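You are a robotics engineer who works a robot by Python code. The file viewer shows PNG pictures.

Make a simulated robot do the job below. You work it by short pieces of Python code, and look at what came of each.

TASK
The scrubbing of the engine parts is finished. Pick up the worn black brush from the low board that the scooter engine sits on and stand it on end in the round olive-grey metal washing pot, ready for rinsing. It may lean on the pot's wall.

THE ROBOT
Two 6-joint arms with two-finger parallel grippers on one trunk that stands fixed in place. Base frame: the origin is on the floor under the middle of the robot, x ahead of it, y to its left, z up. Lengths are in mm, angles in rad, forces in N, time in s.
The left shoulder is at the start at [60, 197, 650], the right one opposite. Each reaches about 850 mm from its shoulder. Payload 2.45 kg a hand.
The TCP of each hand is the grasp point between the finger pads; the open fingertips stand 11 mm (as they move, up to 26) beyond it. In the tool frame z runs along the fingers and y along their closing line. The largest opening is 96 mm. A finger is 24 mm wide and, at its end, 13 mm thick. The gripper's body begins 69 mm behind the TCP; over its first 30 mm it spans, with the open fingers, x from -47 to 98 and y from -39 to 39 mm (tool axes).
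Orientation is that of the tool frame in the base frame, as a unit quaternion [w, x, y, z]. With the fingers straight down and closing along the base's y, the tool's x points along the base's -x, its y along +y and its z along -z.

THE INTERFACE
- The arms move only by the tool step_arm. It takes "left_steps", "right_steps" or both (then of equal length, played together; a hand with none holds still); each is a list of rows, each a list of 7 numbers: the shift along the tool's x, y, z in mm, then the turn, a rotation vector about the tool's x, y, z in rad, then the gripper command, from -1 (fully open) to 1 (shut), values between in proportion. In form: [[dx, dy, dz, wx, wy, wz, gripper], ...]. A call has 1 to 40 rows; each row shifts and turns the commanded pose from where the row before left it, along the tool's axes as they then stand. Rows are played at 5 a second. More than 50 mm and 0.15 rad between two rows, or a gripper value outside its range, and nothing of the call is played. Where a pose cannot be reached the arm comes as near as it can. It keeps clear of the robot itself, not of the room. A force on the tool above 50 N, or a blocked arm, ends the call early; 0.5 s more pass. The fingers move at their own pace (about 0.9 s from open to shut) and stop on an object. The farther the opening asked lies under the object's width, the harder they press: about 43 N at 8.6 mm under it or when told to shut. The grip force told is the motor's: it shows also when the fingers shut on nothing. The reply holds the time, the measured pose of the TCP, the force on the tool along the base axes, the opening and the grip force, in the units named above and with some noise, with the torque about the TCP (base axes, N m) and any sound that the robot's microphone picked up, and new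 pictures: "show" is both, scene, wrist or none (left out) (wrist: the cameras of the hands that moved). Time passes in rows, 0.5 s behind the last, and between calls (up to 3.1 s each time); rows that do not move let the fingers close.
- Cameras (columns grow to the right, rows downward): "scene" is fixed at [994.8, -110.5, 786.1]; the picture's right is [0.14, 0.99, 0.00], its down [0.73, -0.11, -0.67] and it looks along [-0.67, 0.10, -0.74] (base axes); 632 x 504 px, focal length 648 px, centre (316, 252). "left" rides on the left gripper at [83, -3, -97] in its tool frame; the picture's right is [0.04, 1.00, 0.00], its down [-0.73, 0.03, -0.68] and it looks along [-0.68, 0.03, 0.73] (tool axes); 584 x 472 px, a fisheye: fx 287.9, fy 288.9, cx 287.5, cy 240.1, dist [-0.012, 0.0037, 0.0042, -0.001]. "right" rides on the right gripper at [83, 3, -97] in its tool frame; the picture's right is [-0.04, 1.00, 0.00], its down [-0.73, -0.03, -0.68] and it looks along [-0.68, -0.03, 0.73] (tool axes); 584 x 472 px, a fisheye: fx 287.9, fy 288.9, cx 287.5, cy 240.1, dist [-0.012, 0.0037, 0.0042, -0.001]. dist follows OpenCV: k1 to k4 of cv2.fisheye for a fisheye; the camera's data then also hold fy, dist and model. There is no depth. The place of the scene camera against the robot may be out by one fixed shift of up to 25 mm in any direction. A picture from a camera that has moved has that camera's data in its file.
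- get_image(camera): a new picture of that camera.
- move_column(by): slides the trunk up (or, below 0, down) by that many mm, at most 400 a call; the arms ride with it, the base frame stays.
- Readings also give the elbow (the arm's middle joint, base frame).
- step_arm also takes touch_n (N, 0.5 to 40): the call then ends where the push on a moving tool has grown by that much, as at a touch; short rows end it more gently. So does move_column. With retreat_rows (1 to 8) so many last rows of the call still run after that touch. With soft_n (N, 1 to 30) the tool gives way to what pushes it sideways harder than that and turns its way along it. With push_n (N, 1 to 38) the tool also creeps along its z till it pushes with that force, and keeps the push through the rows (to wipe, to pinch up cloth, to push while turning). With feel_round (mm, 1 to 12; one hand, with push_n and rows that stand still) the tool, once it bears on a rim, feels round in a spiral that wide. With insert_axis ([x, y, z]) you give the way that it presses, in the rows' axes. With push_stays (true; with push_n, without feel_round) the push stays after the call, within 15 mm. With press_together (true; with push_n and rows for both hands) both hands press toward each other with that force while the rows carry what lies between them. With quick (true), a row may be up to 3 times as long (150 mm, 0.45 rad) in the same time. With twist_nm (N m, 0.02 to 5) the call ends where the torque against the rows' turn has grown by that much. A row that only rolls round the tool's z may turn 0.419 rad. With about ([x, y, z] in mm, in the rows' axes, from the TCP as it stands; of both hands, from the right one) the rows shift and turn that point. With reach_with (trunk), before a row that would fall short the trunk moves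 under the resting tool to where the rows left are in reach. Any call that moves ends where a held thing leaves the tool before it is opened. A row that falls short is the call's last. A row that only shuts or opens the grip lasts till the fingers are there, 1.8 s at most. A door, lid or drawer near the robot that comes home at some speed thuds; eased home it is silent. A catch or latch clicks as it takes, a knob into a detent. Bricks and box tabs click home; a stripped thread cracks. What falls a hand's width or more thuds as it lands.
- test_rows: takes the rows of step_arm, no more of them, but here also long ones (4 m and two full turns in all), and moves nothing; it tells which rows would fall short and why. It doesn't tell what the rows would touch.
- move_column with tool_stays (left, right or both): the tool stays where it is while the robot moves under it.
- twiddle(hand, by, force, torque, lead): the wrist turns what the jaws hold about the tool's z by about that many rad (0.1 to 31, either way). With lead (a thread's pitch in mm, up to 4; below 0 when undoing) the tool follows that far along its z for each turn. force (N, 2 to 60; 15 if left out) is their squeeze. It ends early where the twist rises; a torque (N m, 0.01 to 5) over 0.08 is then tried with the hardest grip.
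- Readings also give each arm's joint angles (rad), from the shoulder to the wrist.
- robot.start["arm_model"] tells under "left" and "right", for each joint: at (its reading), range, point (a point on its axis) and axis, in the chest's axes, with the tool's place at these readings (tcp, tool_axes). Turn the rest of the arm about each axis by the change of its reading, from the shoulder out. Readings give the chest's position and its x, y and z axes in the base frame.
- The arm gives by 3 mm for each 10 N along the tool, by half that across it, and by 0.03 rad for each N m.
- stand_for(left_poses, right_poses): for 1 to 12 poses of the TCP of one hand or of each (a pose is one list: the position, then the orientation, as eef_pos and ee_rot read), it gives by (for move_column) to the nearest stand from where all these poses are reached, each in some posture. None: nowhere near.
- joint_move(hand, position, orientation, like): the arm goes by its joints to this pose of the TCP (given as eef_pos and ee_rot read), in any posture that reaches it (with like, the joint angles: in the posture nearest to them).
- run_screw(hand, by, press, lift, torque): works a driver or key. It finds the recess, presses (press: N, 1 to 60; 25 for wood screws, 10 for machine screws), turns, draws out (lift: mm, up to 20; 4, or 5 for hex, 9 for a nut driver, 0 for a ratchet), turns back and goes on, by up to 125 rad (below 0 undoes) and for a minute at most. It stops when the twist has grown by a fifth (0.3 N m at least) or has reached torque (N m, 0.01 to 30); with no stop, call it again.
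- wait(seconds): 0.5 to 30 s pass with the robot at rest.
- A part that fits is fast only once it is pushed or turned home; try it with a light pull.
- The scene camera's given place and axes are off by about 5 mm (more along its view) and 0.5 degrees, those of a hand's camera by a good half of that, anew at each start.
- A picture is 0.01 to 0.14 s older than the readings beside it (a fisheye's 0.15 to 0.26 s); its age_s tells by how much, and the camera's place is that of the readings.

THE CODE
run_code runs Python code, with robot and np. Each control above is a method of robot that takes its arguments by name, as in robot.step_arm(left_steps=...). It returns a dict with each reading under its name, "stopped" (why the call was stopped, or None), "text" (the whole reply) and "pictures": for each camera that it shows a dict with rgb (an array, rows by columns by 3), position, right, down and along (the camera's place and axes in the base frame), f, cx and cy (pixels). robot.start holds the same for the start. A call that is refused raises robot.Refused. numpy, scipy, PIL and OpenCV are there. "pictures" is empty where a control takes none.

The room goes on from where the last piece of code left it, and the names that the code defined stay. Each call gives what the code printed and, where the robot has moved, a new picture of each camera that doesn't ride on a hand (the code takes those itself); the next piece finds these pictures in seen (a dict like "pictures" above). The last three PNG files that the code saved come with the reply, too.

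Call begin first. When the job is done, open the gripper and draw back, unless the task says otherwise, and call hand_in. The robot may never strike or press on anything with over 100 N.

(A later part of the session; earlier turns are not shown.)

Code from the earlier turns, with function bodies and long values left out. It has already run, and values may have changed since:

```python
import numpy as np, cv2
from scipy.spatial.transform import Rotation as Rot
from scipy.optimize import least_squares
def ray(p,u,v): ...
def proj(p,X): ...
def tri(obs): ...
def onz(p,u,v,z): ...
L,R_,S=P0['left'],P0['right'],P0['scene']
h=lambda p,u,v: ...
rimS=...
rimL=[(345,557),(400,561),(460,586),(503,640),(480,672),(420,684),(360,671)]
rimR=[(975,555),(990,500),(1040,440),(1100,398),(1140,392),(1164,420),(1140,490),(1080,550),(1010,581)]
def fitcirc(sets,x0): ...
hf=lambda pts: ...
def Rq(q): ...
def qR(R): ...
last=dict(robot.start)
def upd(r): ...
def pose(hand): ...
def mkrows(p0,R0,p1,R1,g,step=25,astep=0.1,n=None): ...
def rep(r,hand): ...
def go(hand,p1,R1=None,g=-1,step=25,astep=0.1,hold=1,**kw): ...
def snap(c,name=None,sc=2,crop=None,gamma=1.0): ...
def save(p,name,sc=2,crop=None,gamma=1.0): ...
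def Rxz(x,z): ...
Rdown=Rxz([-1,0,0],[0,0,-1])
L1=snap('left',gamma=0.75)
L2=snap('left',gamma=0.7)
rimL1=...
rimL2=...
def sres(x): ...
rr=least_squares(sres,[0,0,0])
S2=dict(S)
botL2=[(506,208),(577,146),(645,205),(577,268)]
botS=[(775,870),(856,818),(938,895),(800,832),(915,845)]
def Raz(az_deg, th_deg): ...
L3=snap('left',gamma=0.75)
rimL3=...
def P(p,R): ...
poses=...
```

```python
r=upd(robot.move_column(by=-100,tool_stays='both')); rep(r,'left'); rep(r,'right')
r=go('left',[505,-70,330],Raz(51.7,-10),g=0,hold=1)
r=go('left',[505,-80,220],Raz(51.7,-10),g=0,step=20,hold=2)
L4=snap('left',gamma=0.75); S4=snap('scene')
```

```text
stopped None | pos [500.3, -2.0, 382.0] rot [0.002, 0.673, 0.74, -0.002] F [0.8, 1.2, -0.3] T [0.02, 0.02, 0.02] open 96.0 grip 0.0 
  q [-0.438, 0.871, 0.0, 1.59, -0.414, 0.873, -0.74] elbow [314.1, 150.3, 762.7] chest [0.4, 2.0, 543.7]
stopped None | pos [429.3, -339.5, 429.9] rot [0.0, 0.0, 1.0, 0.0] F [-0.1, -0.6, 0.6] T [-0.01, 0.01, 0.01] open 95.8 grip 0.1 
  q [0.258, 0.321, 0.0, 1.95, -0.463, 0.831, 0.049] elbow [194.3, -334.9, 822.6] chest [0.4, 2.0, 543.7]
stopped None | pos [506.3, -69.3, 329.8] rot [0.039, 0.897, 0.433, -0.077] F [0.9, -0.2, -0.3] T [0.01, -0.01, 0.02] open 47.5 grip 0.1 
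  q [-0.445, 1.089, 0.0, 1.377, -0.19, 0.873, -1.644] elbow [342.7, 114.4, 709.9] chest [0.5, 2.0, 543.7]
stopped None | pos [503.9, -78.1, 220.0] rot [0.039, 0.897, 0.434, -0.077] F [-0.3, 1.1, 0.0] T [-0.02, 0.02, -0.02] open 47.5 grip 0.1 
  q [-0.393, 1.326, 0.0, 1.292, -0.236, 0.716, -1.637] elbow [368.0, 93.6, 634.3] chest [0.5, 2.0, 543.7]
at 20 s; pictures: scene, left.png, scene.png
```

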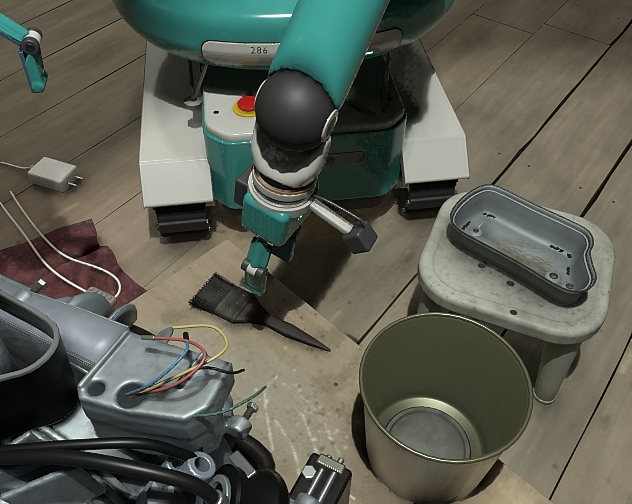

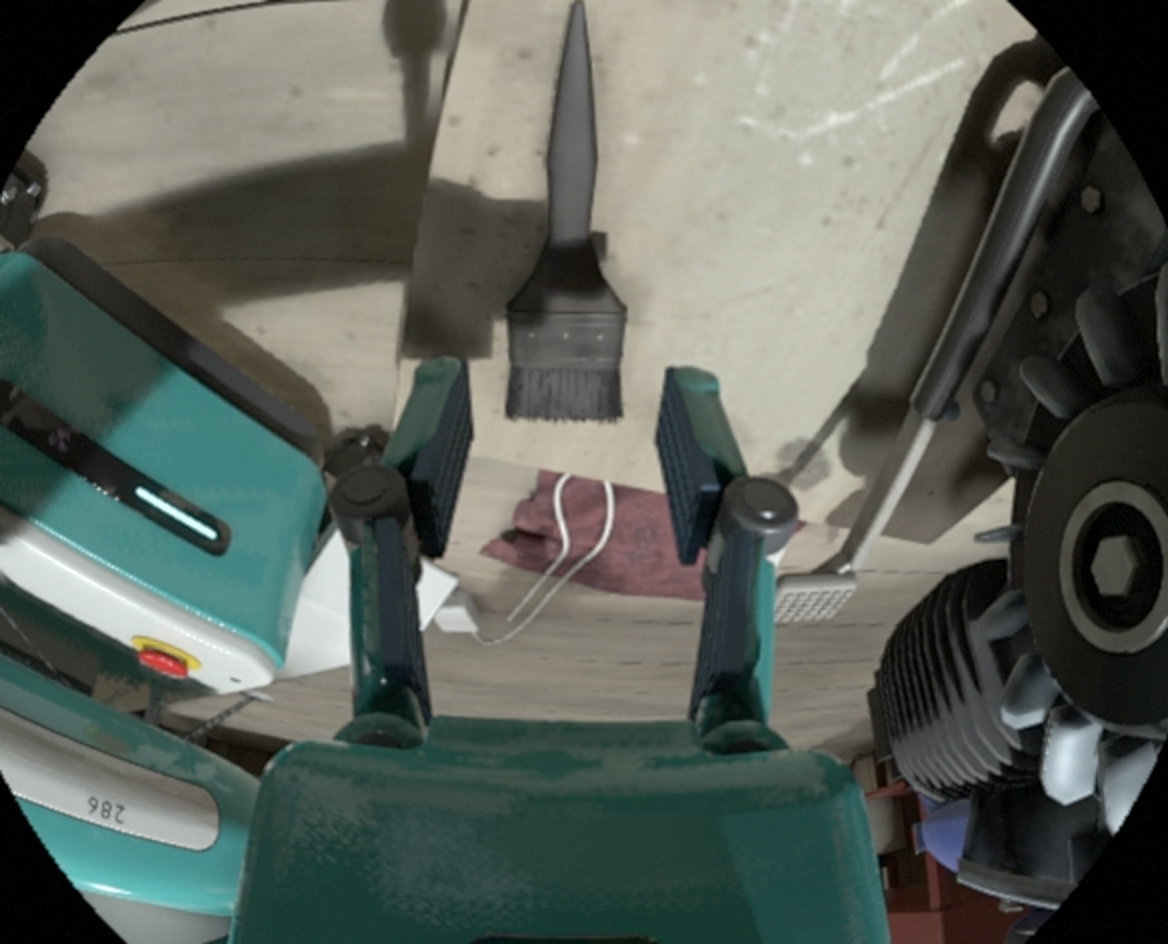

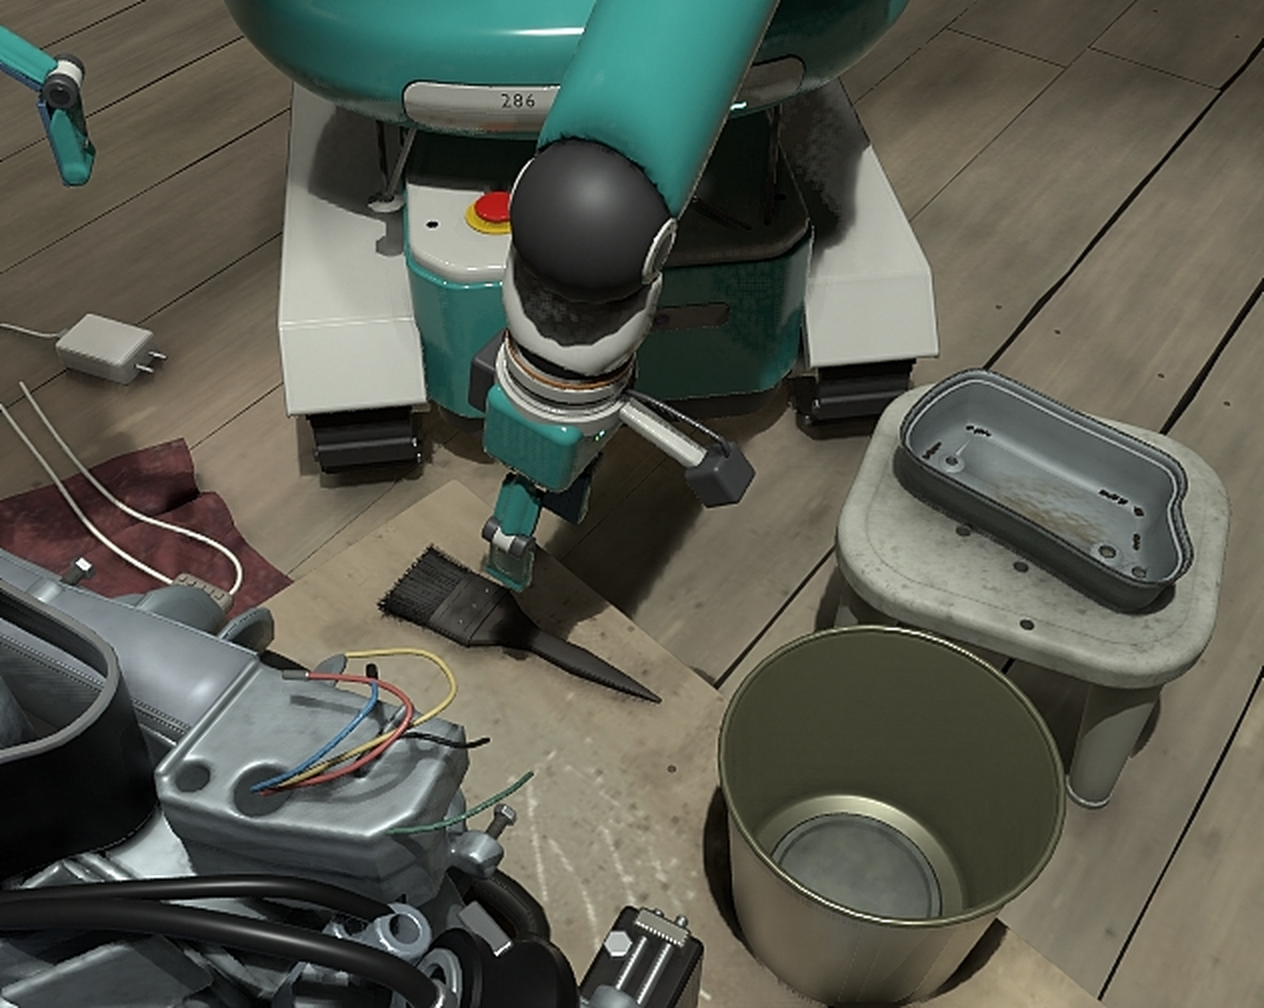

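```python
print('tip',tri([h(L1,514,296),h(L3,651,202),h(L4,578,0),h(R_,937,183)]))
print('fc',tri([h(R_,775,55),h(L1,347,223),h(L3,543,338),h(L4,627,310)]))
for uv in [(578,0),(547,160),(597,160),(549,240),(590,240),(507,309),(627,310),(506,417),(623,418)]:
    print(uv,onz(L4,*hf([uv])[0],100))
r=go('left',[519,-64,155],Raz(51.7,-10),g=0.2,step=15,hold=2)
L5=snap('left',gamma=0.75); S5=snap('scene',sc=4,crop=(170,200,470,420))
```

```text
tip (array([554.102, -15.071,  99.83 ]), [3.2, 1.3, 2.2, 1.6])
fc (array([ 494.803, -129.13 ,  102.067]), [2.1, 3.2, 1.3, 1.5])
(578, 0) [553.221 -13.011 100.   ]
(547, 160) [509.228 -54.649 100.   ]
(597, 160) [523.606 -65.18  100.   ]
(549, 240) [488.925 -82.187 100.   ]
(590, 240) [501.776 -91.605 100.   ]
(507, 309) [453.848 -98.119 100.   ]
(627, 310) [ 494.807 -128.771  100.   ]
(506, 417) [ 409.204 -148.754  100.   ]
(623, 418) [ 456.889 -184.366  100.   ]
stopped None | pos [518.7, -65.4, 154.9] rot [0.039, 0.896, 0.435, -0.079] F [-0.3, -0.9, 0.1] T [0.03, 0.01, 0.02] open 38.7 grip 0.0 
  q [-0.318, 1.494, 0.0, 1.129, -0.257, 0.707, -1.691] elbow [379.3, 95.9, 572.7] chest [0.5, 2.0, 543.7]
at 22 s; pictures: scene, left.png, scene.png
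```

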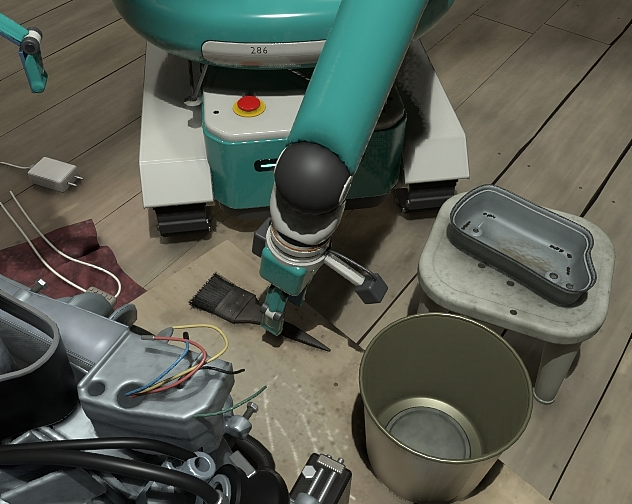

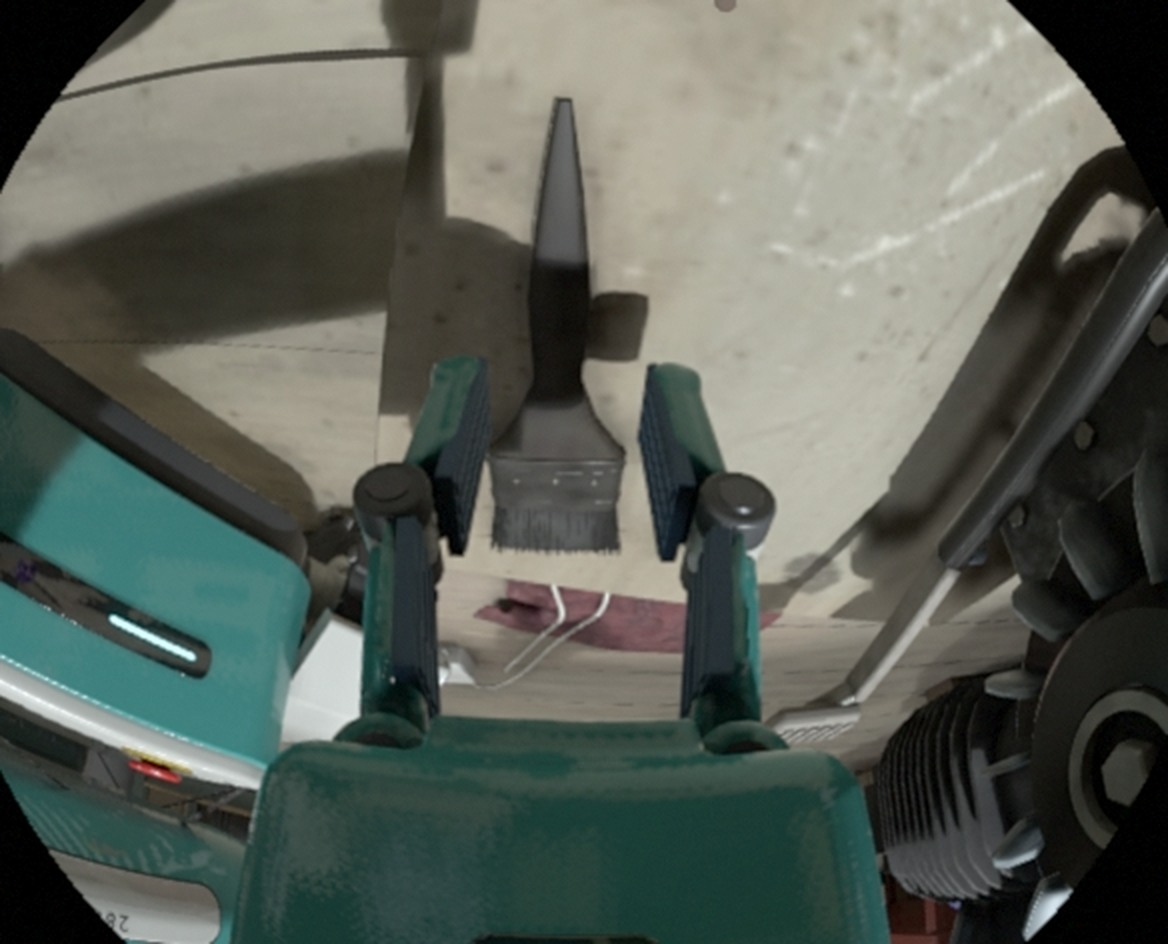

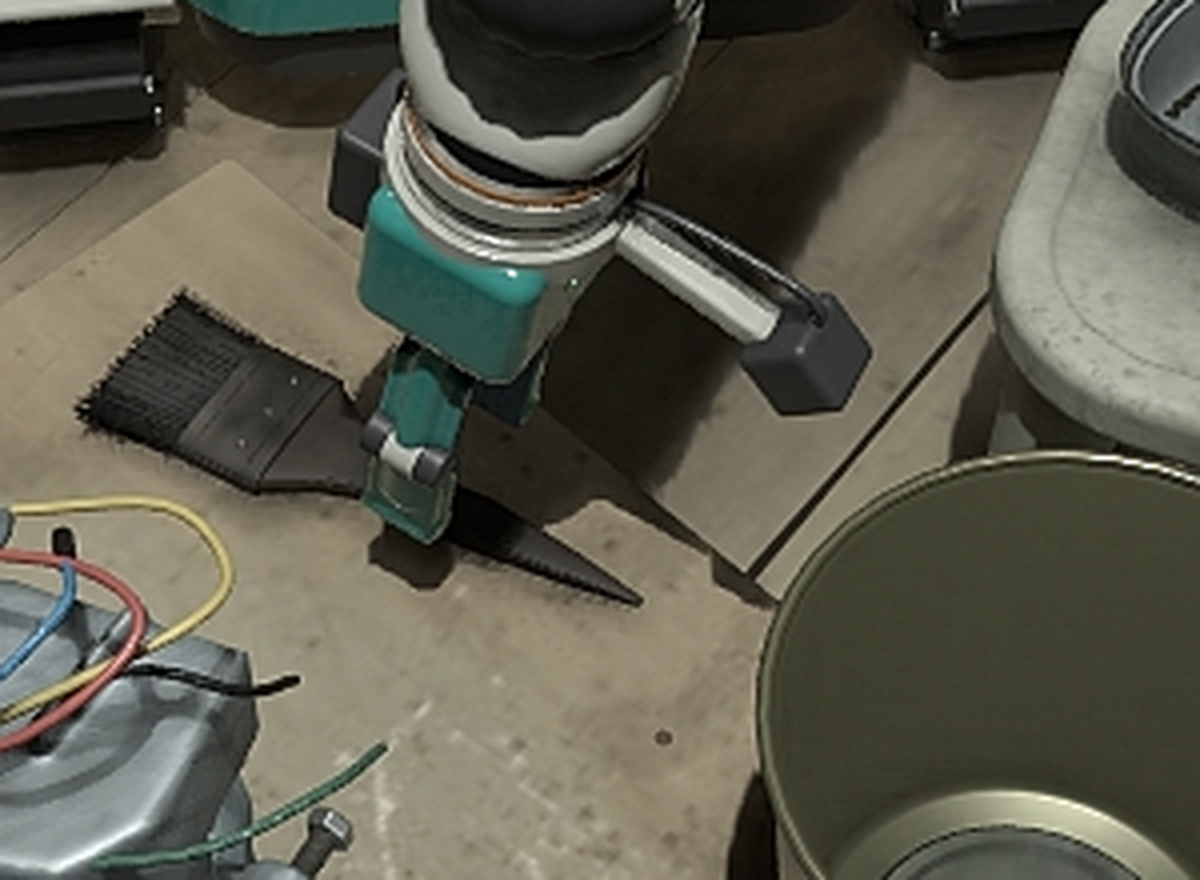

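```python
print('tip',tri([h(L1,514,296),h(L3,651,202),h(L5,564,98),h(R_,937,183)]))
print('fc',tri([h(R_,775,55),h(L1,347,223),h(L3,543,338),h(L5,625,455)]))
print('spot',tri([h(R_,919,244),h(L2,449,77),h(L3,712,212),h(L5,725,2)]))
p0,R0=pose('left')
for uv in [(564,98),(528,300),(590,300),(532,380),(582,380),(488,455),(625,455),(492,548),(620,551)]:
    X=onz(L5,*hf([uv])[0],99);print(uv,X,R0.inv().apply(X-p0))
# finger tip corners (near edge, tool x=+12)
def ontool(p,u,v,axis,val,p0,R0):
    o,d=ray(p,u,v);o=R0.inv().apply(o-p0);d=R0.inv().apply(d);return o+d*(val-o[axis])/d[axis]
for uv in [(487,360),(648,365)]: print(ontool(L5,*hf([uv])[0],0,11,p0,R0))
save(L5,'a',5,(200,30,380,300),0.55)
```

```text
tip (array([554.246, -14.89 ,  99.248]), [3.4, 1.0, 2.6, 1.6])
fc (array([ 494.788, -129.309,  101.432]), [2.1, 3.3, 1.1, 1.5])
spot (array([599.876, -15.128,  90.47 ]), [2.5, 4.6, 0.4, 2.0])
(564, 98) [553.386 -12.447  99.   ] [71.896 -5.555 43.956]
(528, 300) [509.164 -54.363  99.   ] [ 12.542 -14.384  54.528]
(590, 300) [523.593 -64.916  99.   ] [13.167  3.48  54.438]
(532, 380) [490.033 -79.792  99.   ] [-18.778 -13.692  60.114]
(582, 380) [503.23  -89.359  99.   ] [-18.142   2.595  60.019]
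(488, 455) [452.161 -99.607  99.   ] [-57.169 -31.199  66.938]
(625, 455) [ 494.201 -129.703   99.   ] [-54.847  20.45   66.585]
(492, 548) [ 406.139 -151.433   99.   ] [-125.283  -35.313   79.078]
(620, 551) [ 454.451 -188.644   99.   ] [-124.646   25.664   79.036]
[ 11.    -22.176  22.628]
[11.    17.272 22.704]
at 22 s; pictures: a.png
```

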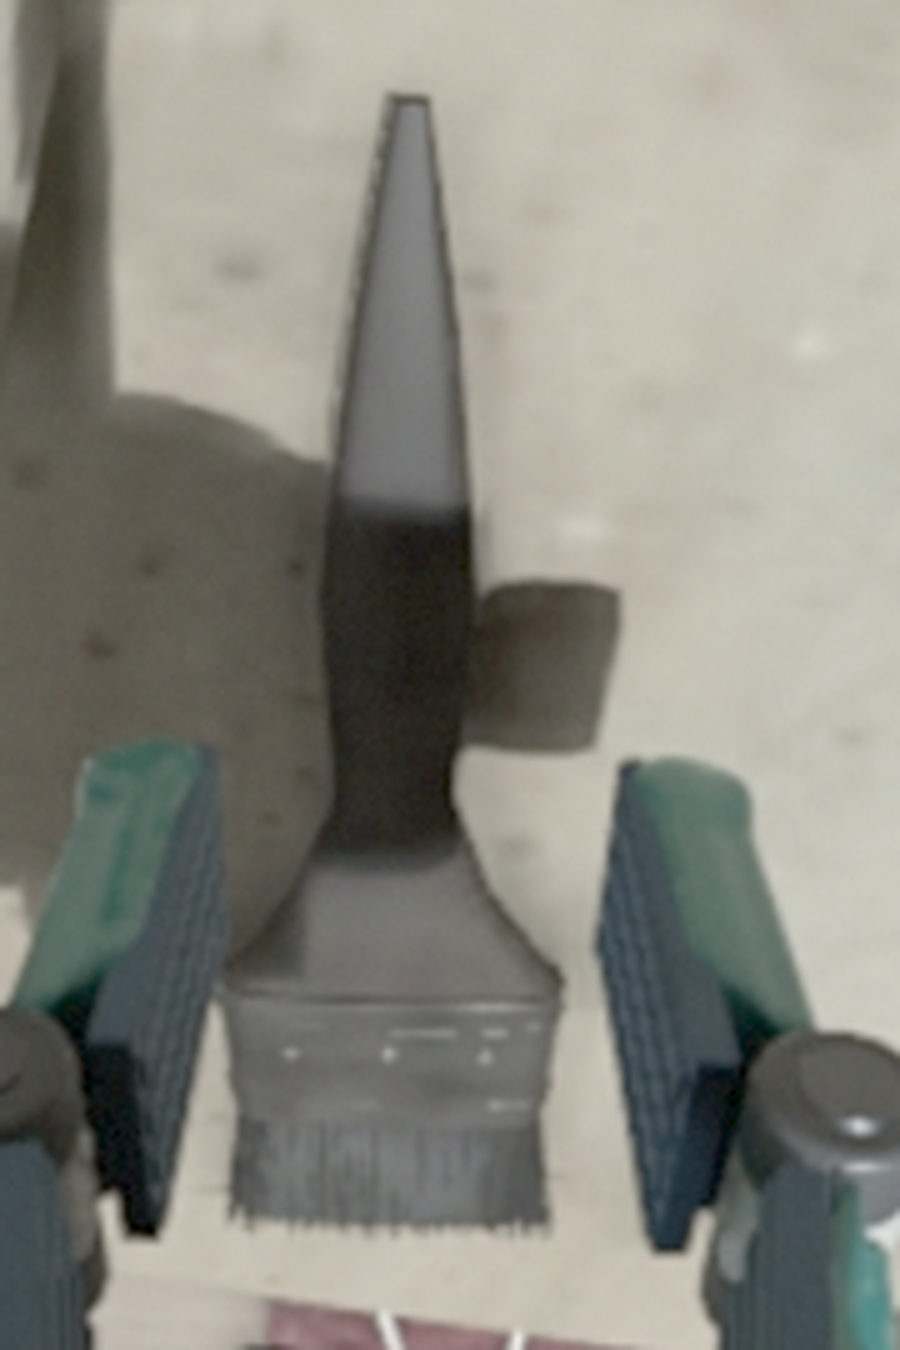

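```python
Rg=Raz(51.7,-13)
r=go('left',[516.5,-63,134],Raz(51.7,-10),g=0.3,step=10,hold=0,touch_n=4)
r=go('left',[523,-54.5,130],Rg,g=0.3,step=5,hold=2,touch_n=4)
L6=snap('left',gamma=0.65); S6=snap('scene',sc=4,crop=(170,200,470,420))
```

```text
stopped None | pos [517.8, -63.5, 133.6] rot [0.034, 0.897, 0.434, -0.077] F [0.2, -0.5, -0.1] T [-0.02, -0.02, -0.02] open 33.6 grip 0.1 
  q [-0.305, 1.546, 0.0, 1.087, -0.274, 0.7, -1.688] elbow [379.4, 92.7, 556.1] chest [0.5, 2.0, 543.7]
stopped None | pos [522.2, -53.8, 130.8] rot [0.051, 0.894, 0.432, -0.102] F [-0.3, -0.1, -0.5] T [0.02, -0.02, -0.01] open 33.6 grip 0.0 
  q [-0.258, 1.552, 0.0, 1.061, -0.192, 0.717, -1.803] elbow [384.6, 107.2, 548.4] chest [0.5, 2.0, 543.7]
at 24 s; pictures: scene, left.png, scene.png
```

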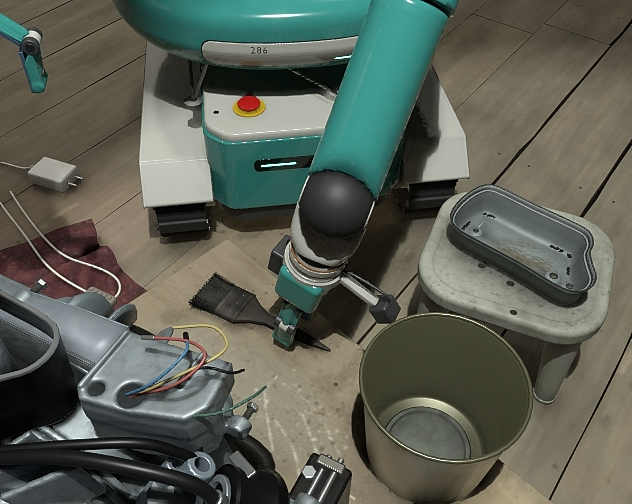

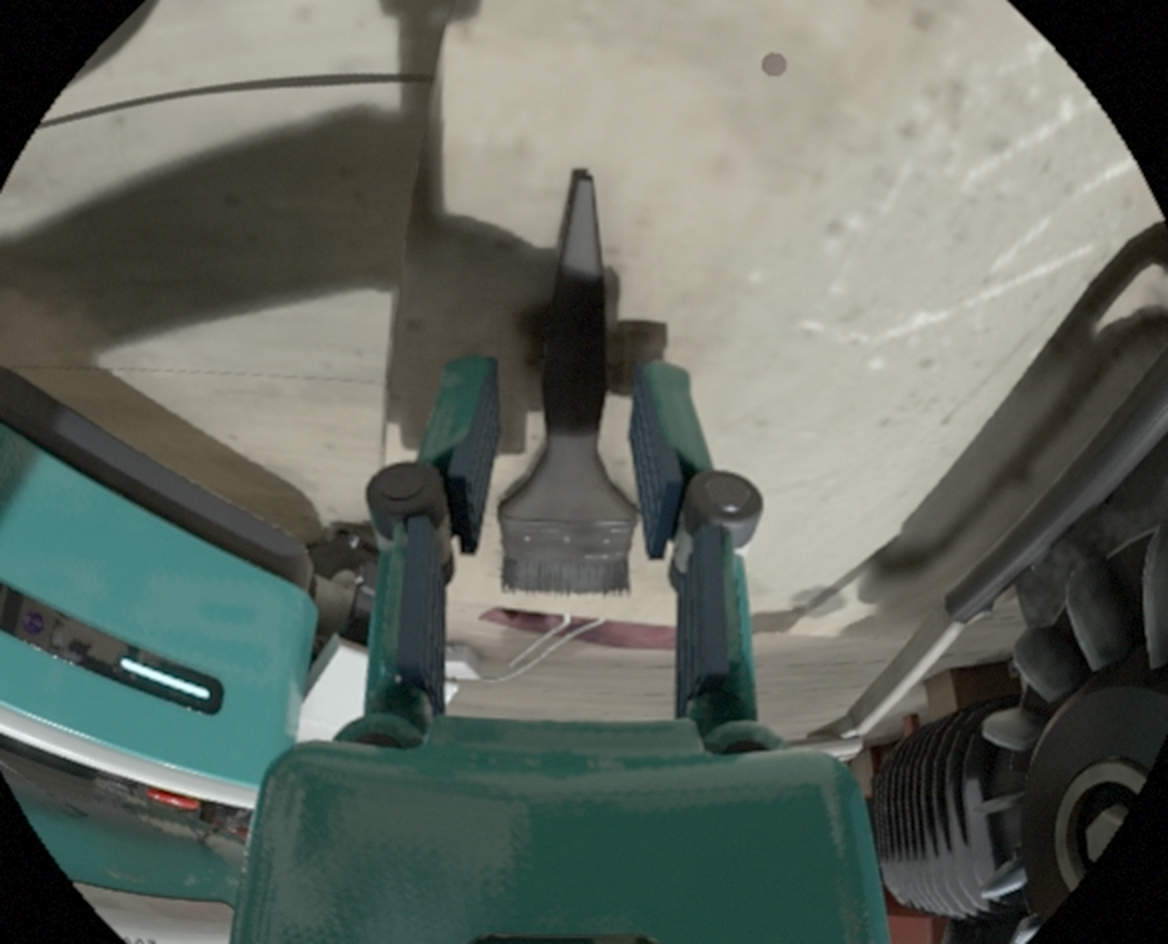

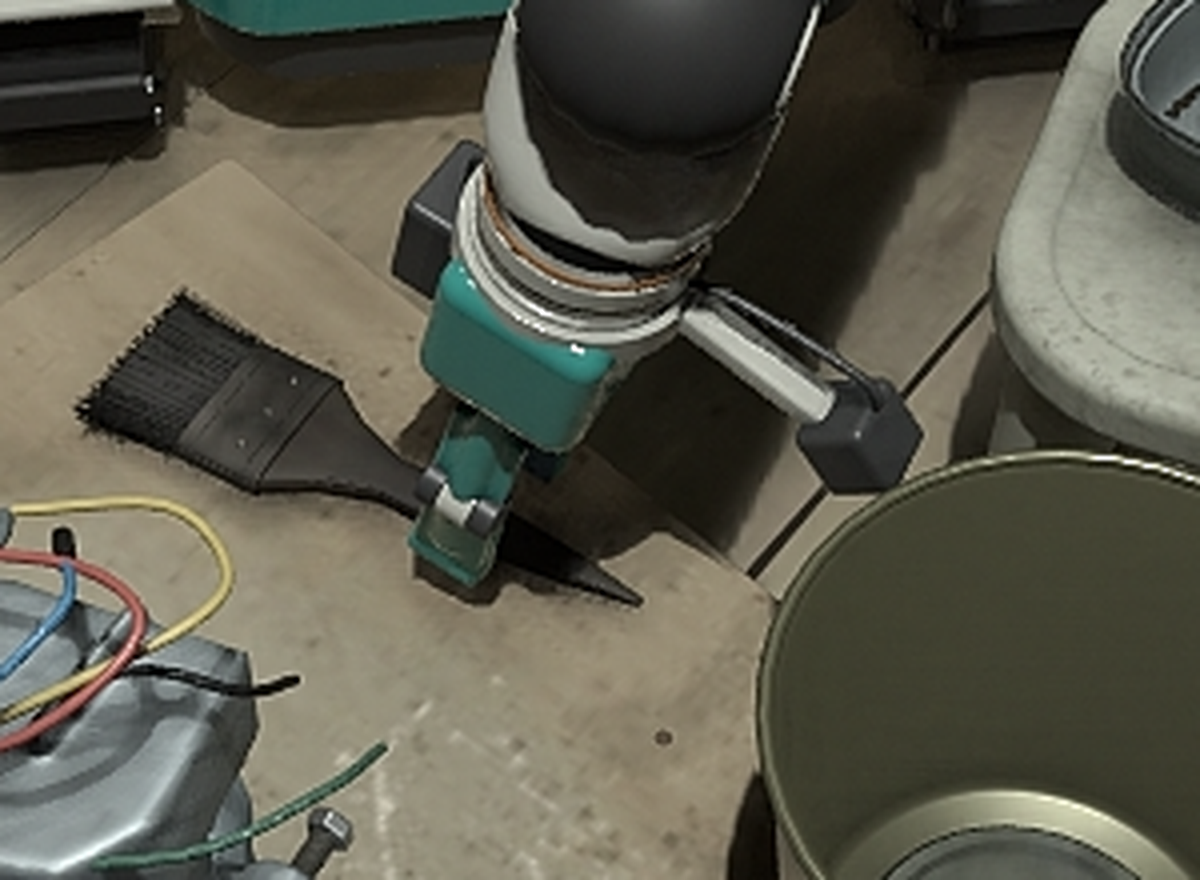

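```python
r=go('left',[523.5,-55,112],Rg,g=0.3,step=1.5,hold=0,touch_n=2.5)
print(r['text'][:300])
L7=snap('left',gamma=0.6,sc=5,crop=(200,60,380,310)); S7=snap('scene',sc=4,crop=(170,200,470,420))
```

```text
stopped stopped in row 11 (left hand): the force on the tool changed by as much as was asked; the commanded pose now lies on the row's line, as far along as the tool got | pos [522.9, -54.4, 117.6] rot [0.05, 0.894, 0.432, -0.102] F [-0.7, -0.3, 2.5] T [0.02, 0.04, 0.02] open 33.6 grip 0.1 
  q [-0.253, 1.593, 0.0, 1.011, -0.19, 0.726, -1.808] elbow [384.3, 107.7, 536.4] chest [0.4, 2.0, 543.7]
clock: 26.8
left_eef_pos: [522.9, -54.4, 117.6]
left_ee_rot: [0.05, 0.894, 0.432, -0.102]
left_contact_force: [-0.7, -0.3, 2.5]
left_wrist_torque: [0.02, 0.04, 0.02]
left_opening: 33.6
left_grasp_force: 0.1
left_joint angles: [-0.253, 1.593, 0.0, 1.011, -0.19, 0.726, -1.808]
left_elbow: [384.3, 107.
at 27 s; pictures: scene, left.png, scene.png
```

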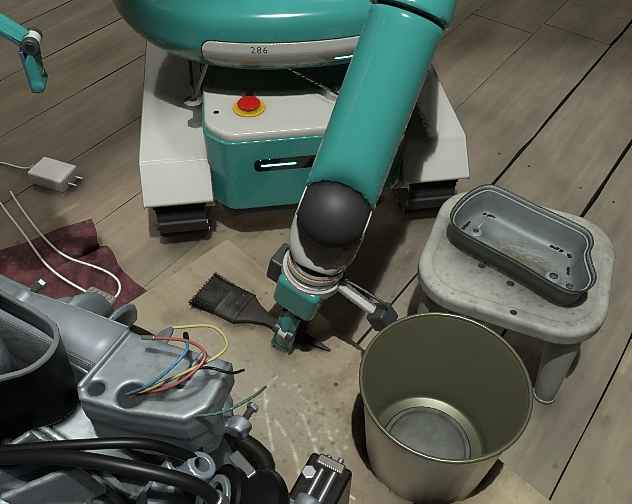

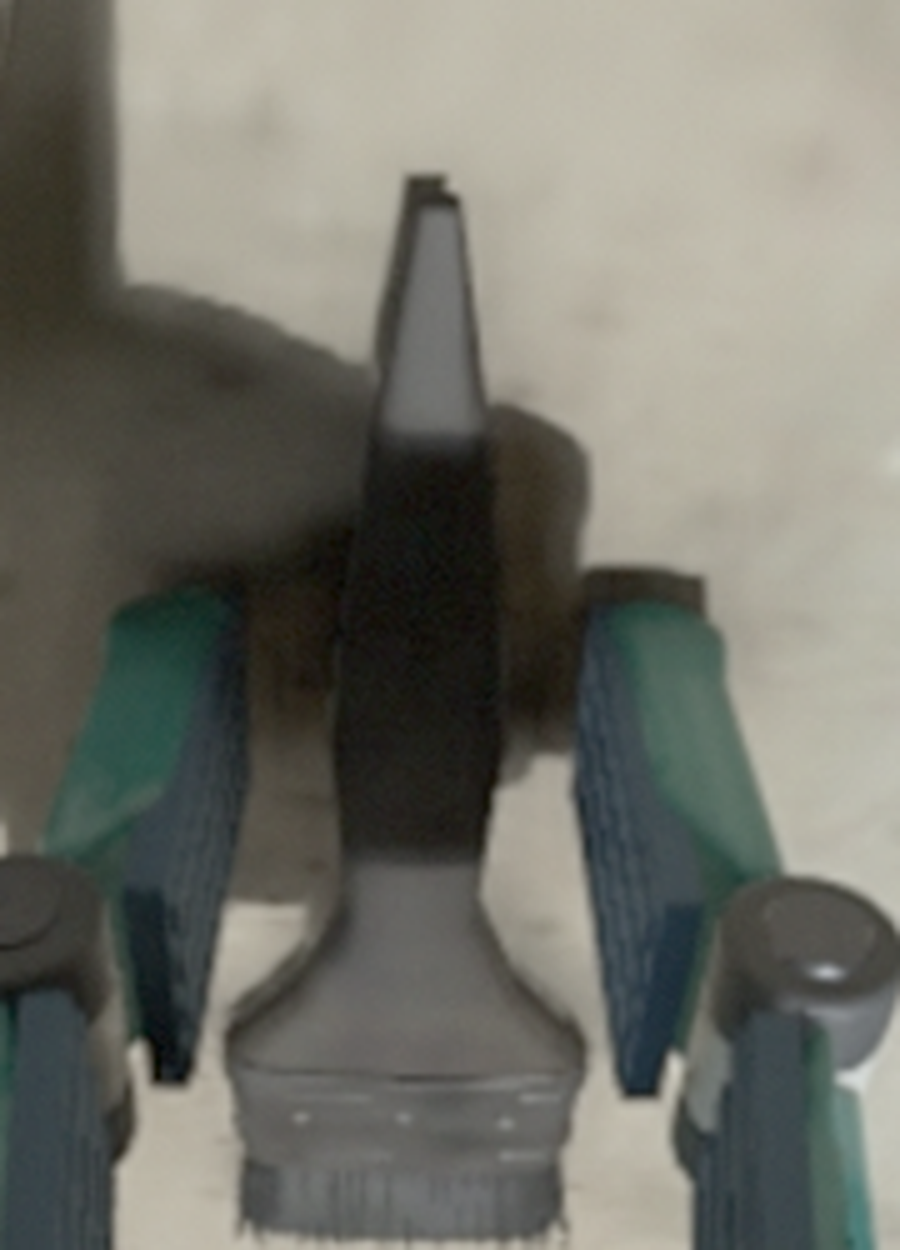

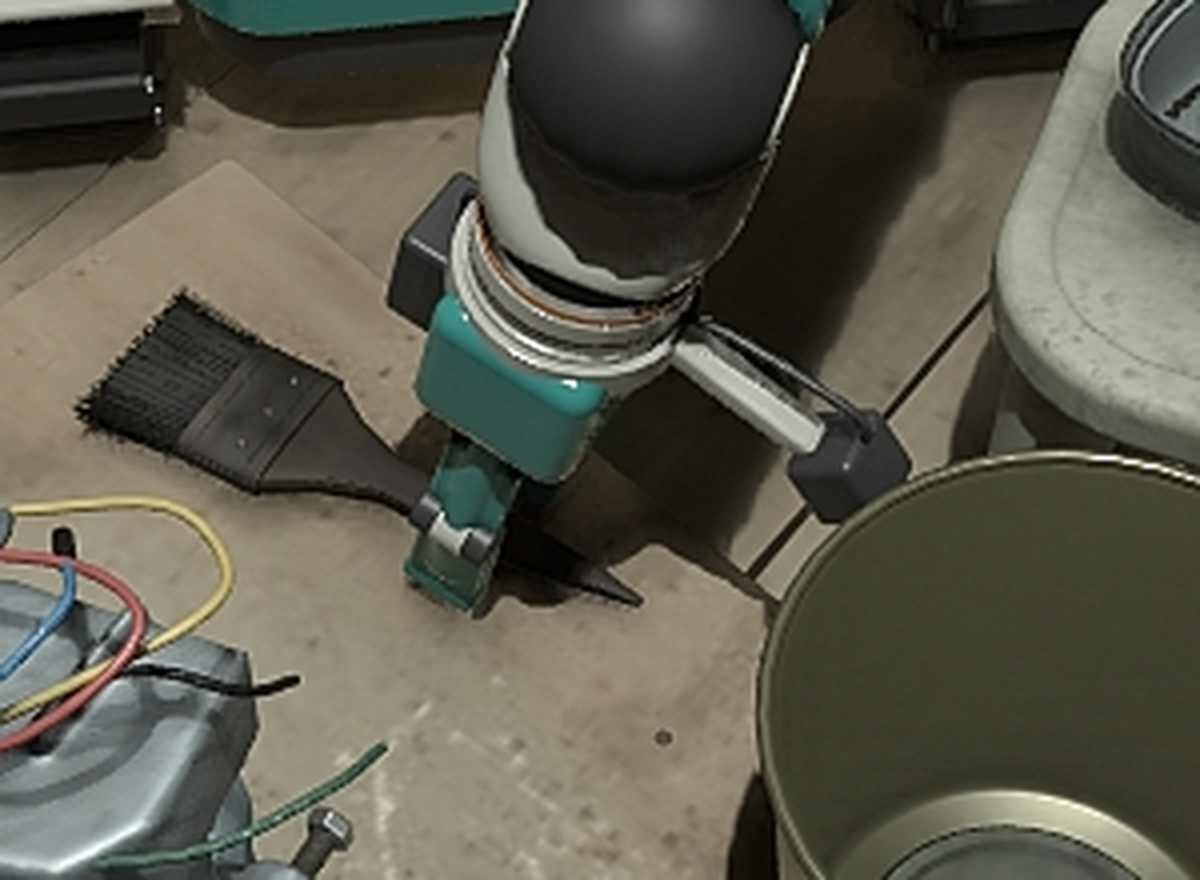

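```python
def rel(hand,d,g,n=1,hold=1,**kw):
    p0,R0=pose(hand); v=R0.inv().apply(np.array(d,float))/n
    rows=[[*map(float,v),0,0,0,float(g)]]*n+[[0,0,0,0,0,0,float(g)]]*hold
    r=upd(robot.step_arm(**{hand+'_steps':rows},**kw)); rep(r,hand); return r
r=rel('left',[0,0,1.6],0.3)
r=upd(robot.step_arm(left_steps=[[0,0,0,0,0,0,g] for g in (0.45,0.55,0.65,0.75,1,1,1)])); rep(r,'left')
pg,Rgr=pose('left')
L8=snap('left','a',gamma=0.6,sc=4,crop=(200,60,380,310))
r=rel('left',[-4,-5,20],1,n=5,hold=3)
L9=snap('left','b',gamma=0.6,sc=4,crop=(200,60,380,310)); S9=snap('scene',sc=4,crop=(170,200,470,420))
```

```text
stopped None | pos [522.8, -55.5, 117.8] rot [0.051, 0.894, 0.432, -0.102] F [0.1, 0.3, -0.4] T [-0.01, -0.02, -0.01] open 33.6 grip 0.1 
  q [-0.253, 1.59, 0.0, 1.019, -0.192, 0.721, -1.806] elbow [384.7, 102.4, 535.3] chest [0.5, 2.0, 543.6]
stopped None | pos [520.8, -54.9, 117.8] rot [0.049, 0.893, 0.436, -0.104] F [0.3, -0.2, -0.1] T [0.01, 0.0, -0.03] open 18.9 grip 43.2 
  q [-0.255, 1.59, 0.0, 1.016, -0.19, 0.726, -1.801] elbow [384.3, 105.1, 533.8] chest [0.5, 2.0, 543.7]
stopped None | pos [517.8, -60.9, 140.1] rot [0.048, 0.893, 0.436, -0.103] F [-0.5, 0.4, -0.9] T [0.02, -0.03, 0.03] open 18.9 grip 42.7 
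  q [-0.281, 1.534, 0.0, 1.079, -0.185, 0.723, -1.778] elbow [382.1, 103.3, 554.6] chest [0.5, 2.0, 543.7]
at 31 s; pictures: scene, a.png, b.png, scene.png
```

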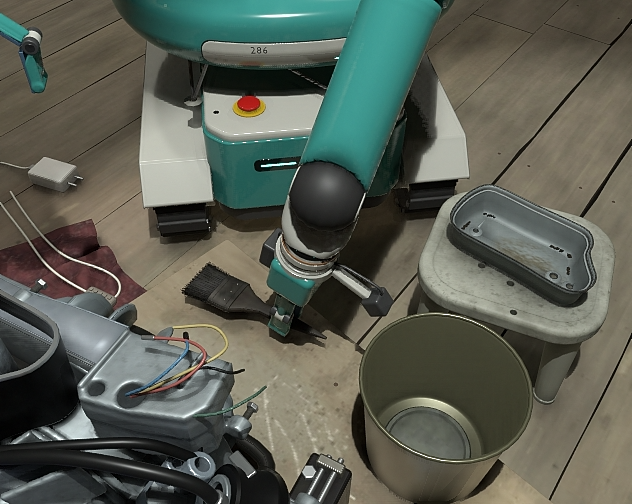

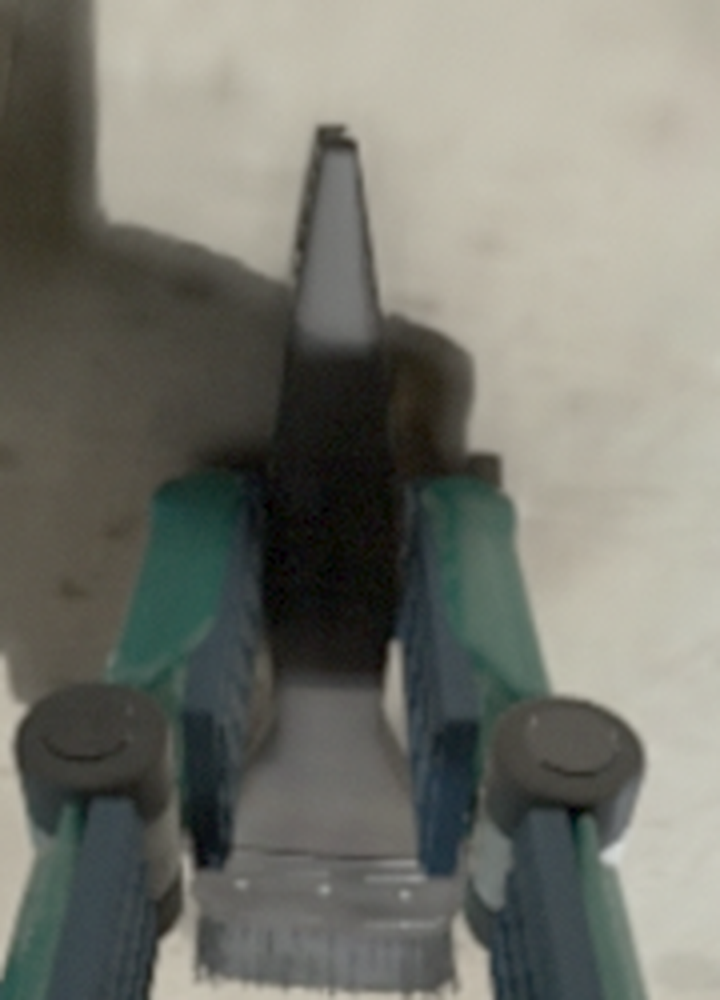

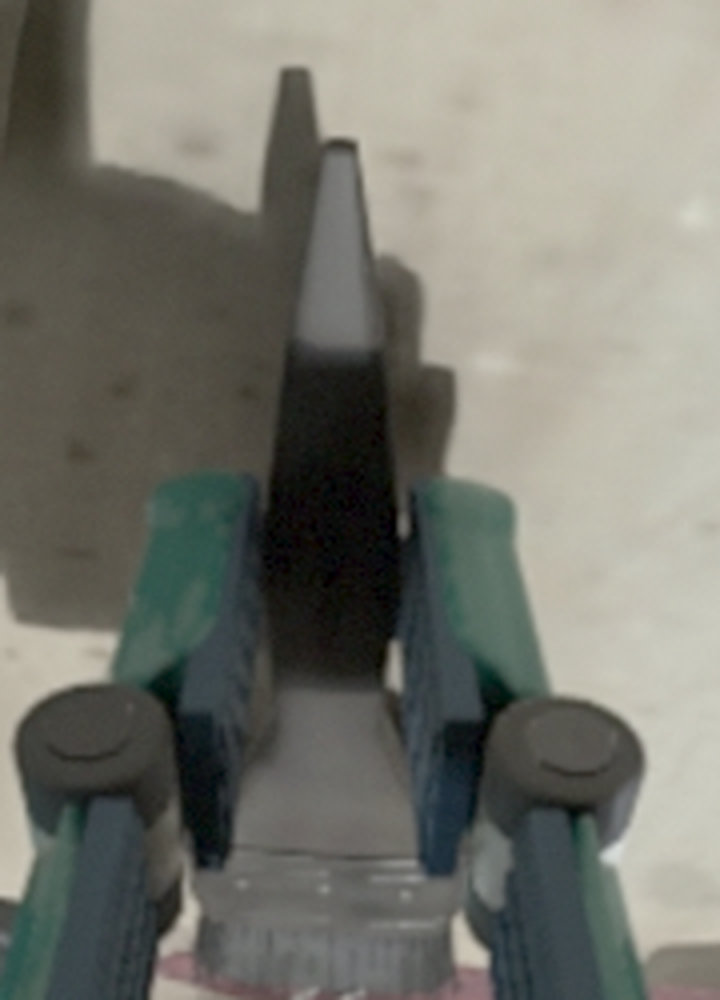

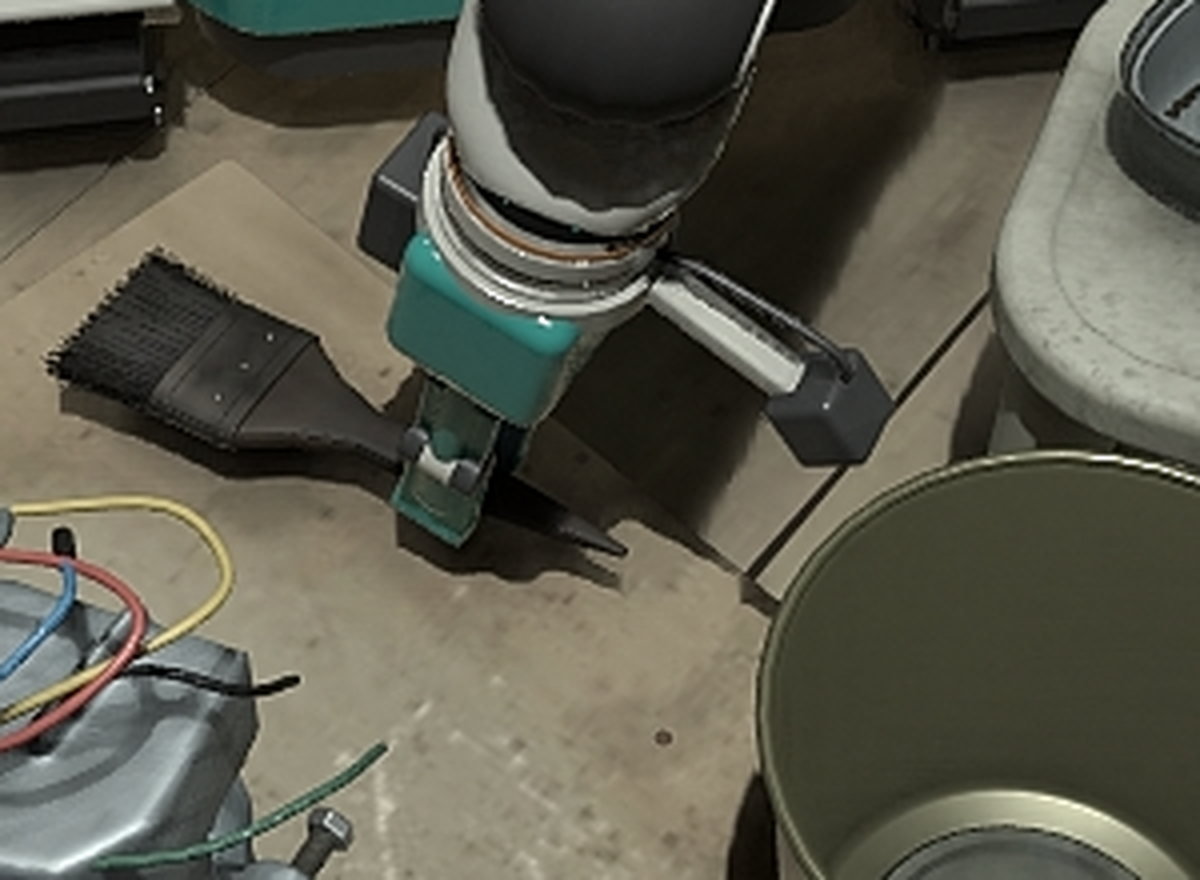

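```python
foot_t=Rgr.inv().apply(np.array([432.5,-169,99])-pg); tip_t=Rgr.inv().apply(np.array([554,-14.5,98])-pg)
print('foot_t',foot_t,'tip_t',tip_t)
r=go('left',[508,-70,200],Raz(51.7,-10),g=1,step=12,hold=0)
r=go('left',[510,-50,340],Raz(51.7,0),g=1,step=20,hold=1)
AM=robot.start['arm_model']['left']
def fk(q,chest):
    R=Rot.identity();t=np.zeros(3);pts=[]
    for i in range(7):
        ax=np.array(AM['axis'][i]);pt=np.array(AM['point'][i])
        pts.append(R.apply(pt)+t+chest)
        if np.linalg.norm(ax)<.5: continue
        Ri=Rot.from_rotvec(ax/np.linalg.norm(ax)*(q[i]-AM['at'][i]))
        t=R.apply(pt-Ri.apply(pt))+t;R=R*Ri
    return R.apply(AM['tcp'])+t+chest,R*Rot.from_matrix(np.array(AM['tool_axes']).T),pts
def ik(p,R,q0,chest):
    idx=[0,1,3,4,5,6]
    def res(x):
        q=np.zeros(7);q[idx]=x;pp,RR,_=fk(q,chest)
        return np.r_[pp-p,200*(R.inv()*RR).as_rotvec()]
    s=least_squares(res,np.array(q0)[idx]);q=np.zeros(7);q[idx]=s.x;return q,np.linalg.norm(s.fun)
chest=np.array(last['chest position']);q=np.array(last['left_joint angles'])
print(fk(q,chest)[0])
C=np.array([696,70.])
def potpose(az,th,hfoot,zfoot):
    R=Raz(az,th);a=np.radians(az);f=np.r_[C+hfoot*np.array([np.cos(a),np.sin(a)]),zfoot]
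    return f-R.apply(foot_t),R
for az in (50,35,20):
    print('az',az);qq=q.copy();p0,R0=pose('left')
    way=[(np.array([570,0,400.]),Raz(az,50)),potpose(az,62,0,265),potpose(az,62,0,200),potpose(az,58,18,97)]
    for p1,R1 in way:
        for s in np.linspace(0,1,6)[1:]:
            qq,e=ik(p0+(p1-p0)*s,R0*Rot.from_rotvec((R0.inv()*R1).as_rotvec()*s),qq,chest)
        pts=fk(qq,chest)[2]
        print(p1,qq,round(e,1),'elbow',pts[3].round(),'wrist',pts[5].round());p0,R0=p1,R1
```

```text
foot_t [-136.173    0.659   51.239] tip_t [55.414  1.376  7.339]
stopped None | pos [508.7, -69.7, 200.6] rot [0.038, 0.897, 0.434, -0.08] F [0.8, 0.1, 0.0] T [0.03, -0.04, -0.02] open 18.9 grip 42.8 
  q [-0.361, 1.368, 0.0, 1.264, -0.243, 0.703, -1.658] elbow [374.2, 97.4, 615.6] chest [0.5, 2.0, 543.7]
stopped None | pos [508.7, -46.9, 338.3] rot [0.002, 0.9, 0.436, 0.0] F [0.4, 0.7, -0.2] T [0.05, -0.04, 0.01] open 18.9 grip 42.5 
  q [-0.482, 1.04, 0.0, 1.456, -0.414, 0.853, -1.45] elbow [335.4, 113.2, 725.6] chest [0.5, 2.0, 543.7]
[509.691 -45.083 341.065]
az 50
[570.   0. 400.] [-0.655  1.152  0.     1.412 -1.265  1.273 -0.849] 0.0 elbow [314.  51. 710.] wrist [ 461. -130.  542.]
[707.507  84.74  409.29 ] [-0.427  1.35   0.     0.935 -1.533  1.289 -1.11 ] 0.0 elbow [364.  83. 629.] wrist [582. -65. 513.]
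[707.507  84.74  344.29 ] [-0.391  1.485  0.     0.866 -1.578  1.261 -1.042] 0.0 elbow [371.  76. 583.] wrist [582. -65. 448.]
[725.518 106.204 239.634] [-0.282  1.845  0.     0.333 -1.512  1.153 -1.253] 0.0 elbow [360.  75. 458.] wrist [605. -38. 357.]
az 35
[570.   0. 400.] [-0.642  1.046  0.     1.646 -1.473  1.091 -0.827] 0.0 elbow [306.  73. 737.] wrist [431. -97. 542.]
[710.93   81.259 409.29 ] [-0.396  1.196  0.     1.264 -1.751  1.078 -0.996] 0.0 elbow [359. 112. 673.] wrist [551. -31. 513.]
[710.93   81.259 344.29 ] [-0.357  1.33   0.     1.213 -1.83   1.073 -0.897] 0.0 elbow [373. 105. 628.] wrist [551. -31. 448.]
[733.882  97.33  239.634] [-0.249  1.601  0.     0.881 -1.823  0.955 -0.983] 0.0 elbow [383. 106. 531.] wrist [580. -10. 357.]
az 20
[570.   0. 400.] [-0.602  0.955  0.     1.836 -1.736  0.932 -0.792] 0.0 elbow [302.  99. 757.] wrist [410. -58. 542.]
[713.335  77.011 409.29 ] [-0.341  1.087  0.     1.478 -2.032  0.891 -0.895] 0.0 elbow [355. 144. 698.] wrist [529.  10. 513.]
[713.335  77.011 344.29 ] [-0.298  1.226  0.     1.432 -2.141  0.918 -0.778] 0.0 elbow [373. 136. 653.] wrist [529.  10. 448.]
[739.665  86.595 239.634] [-0.199  1.498  0.     1.106 -2.144  0.8   -0.848] 0.0 elbow [390. 133. 558.] wrist [563.  22. 357.]
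at 35 s; pictures: scene
```

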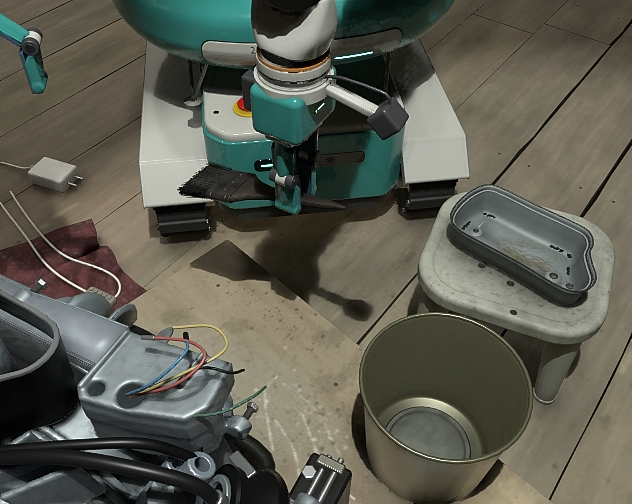

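```python
AZ=15
r=go('left',[560,10,420],Raz(AZ+10,55),g=1,step=15,astep=0.07,hold=0)
r=go('left',[620,50,425],Raz(AZ,62),g=1,step=12,astep=0.05,hold=3)
L10=snap('left',gamma=0.7); S10=snap('scene')
```

```text
stopped None | pos [561.2, 8.4, 420.1] rot [-0.099, 0.865, 0.194, 0.453] F [0.5, 0.1, 0.9] T [0.02, 0.0, -0.03] open 18.9 grip 42.6 
  q [-0.642, 0.939, 0.0, 1.866, -1.723, 1.061, -0.712] elbow [295.5, 92.4, 763.2] chest [0.4, 2.0, 543.7]
stopped None | pos [618.8, 48.3, 426.0] rot [-0.067, 0.852, 0.108, 0.509] F [-1.2, 0.5, -0.3] T [0.01, -0.01, -0.02] open 18.9 grip 42.9 
  q [-0.457, 0.908, 0.0, 1.902, -2.133, 0.998, -0.67] elbow [316.4, 139.0, 753.6] chest [0.5, 2.0, 543.7]
at 41 s; pictures: scene, left.png, scene.png
```

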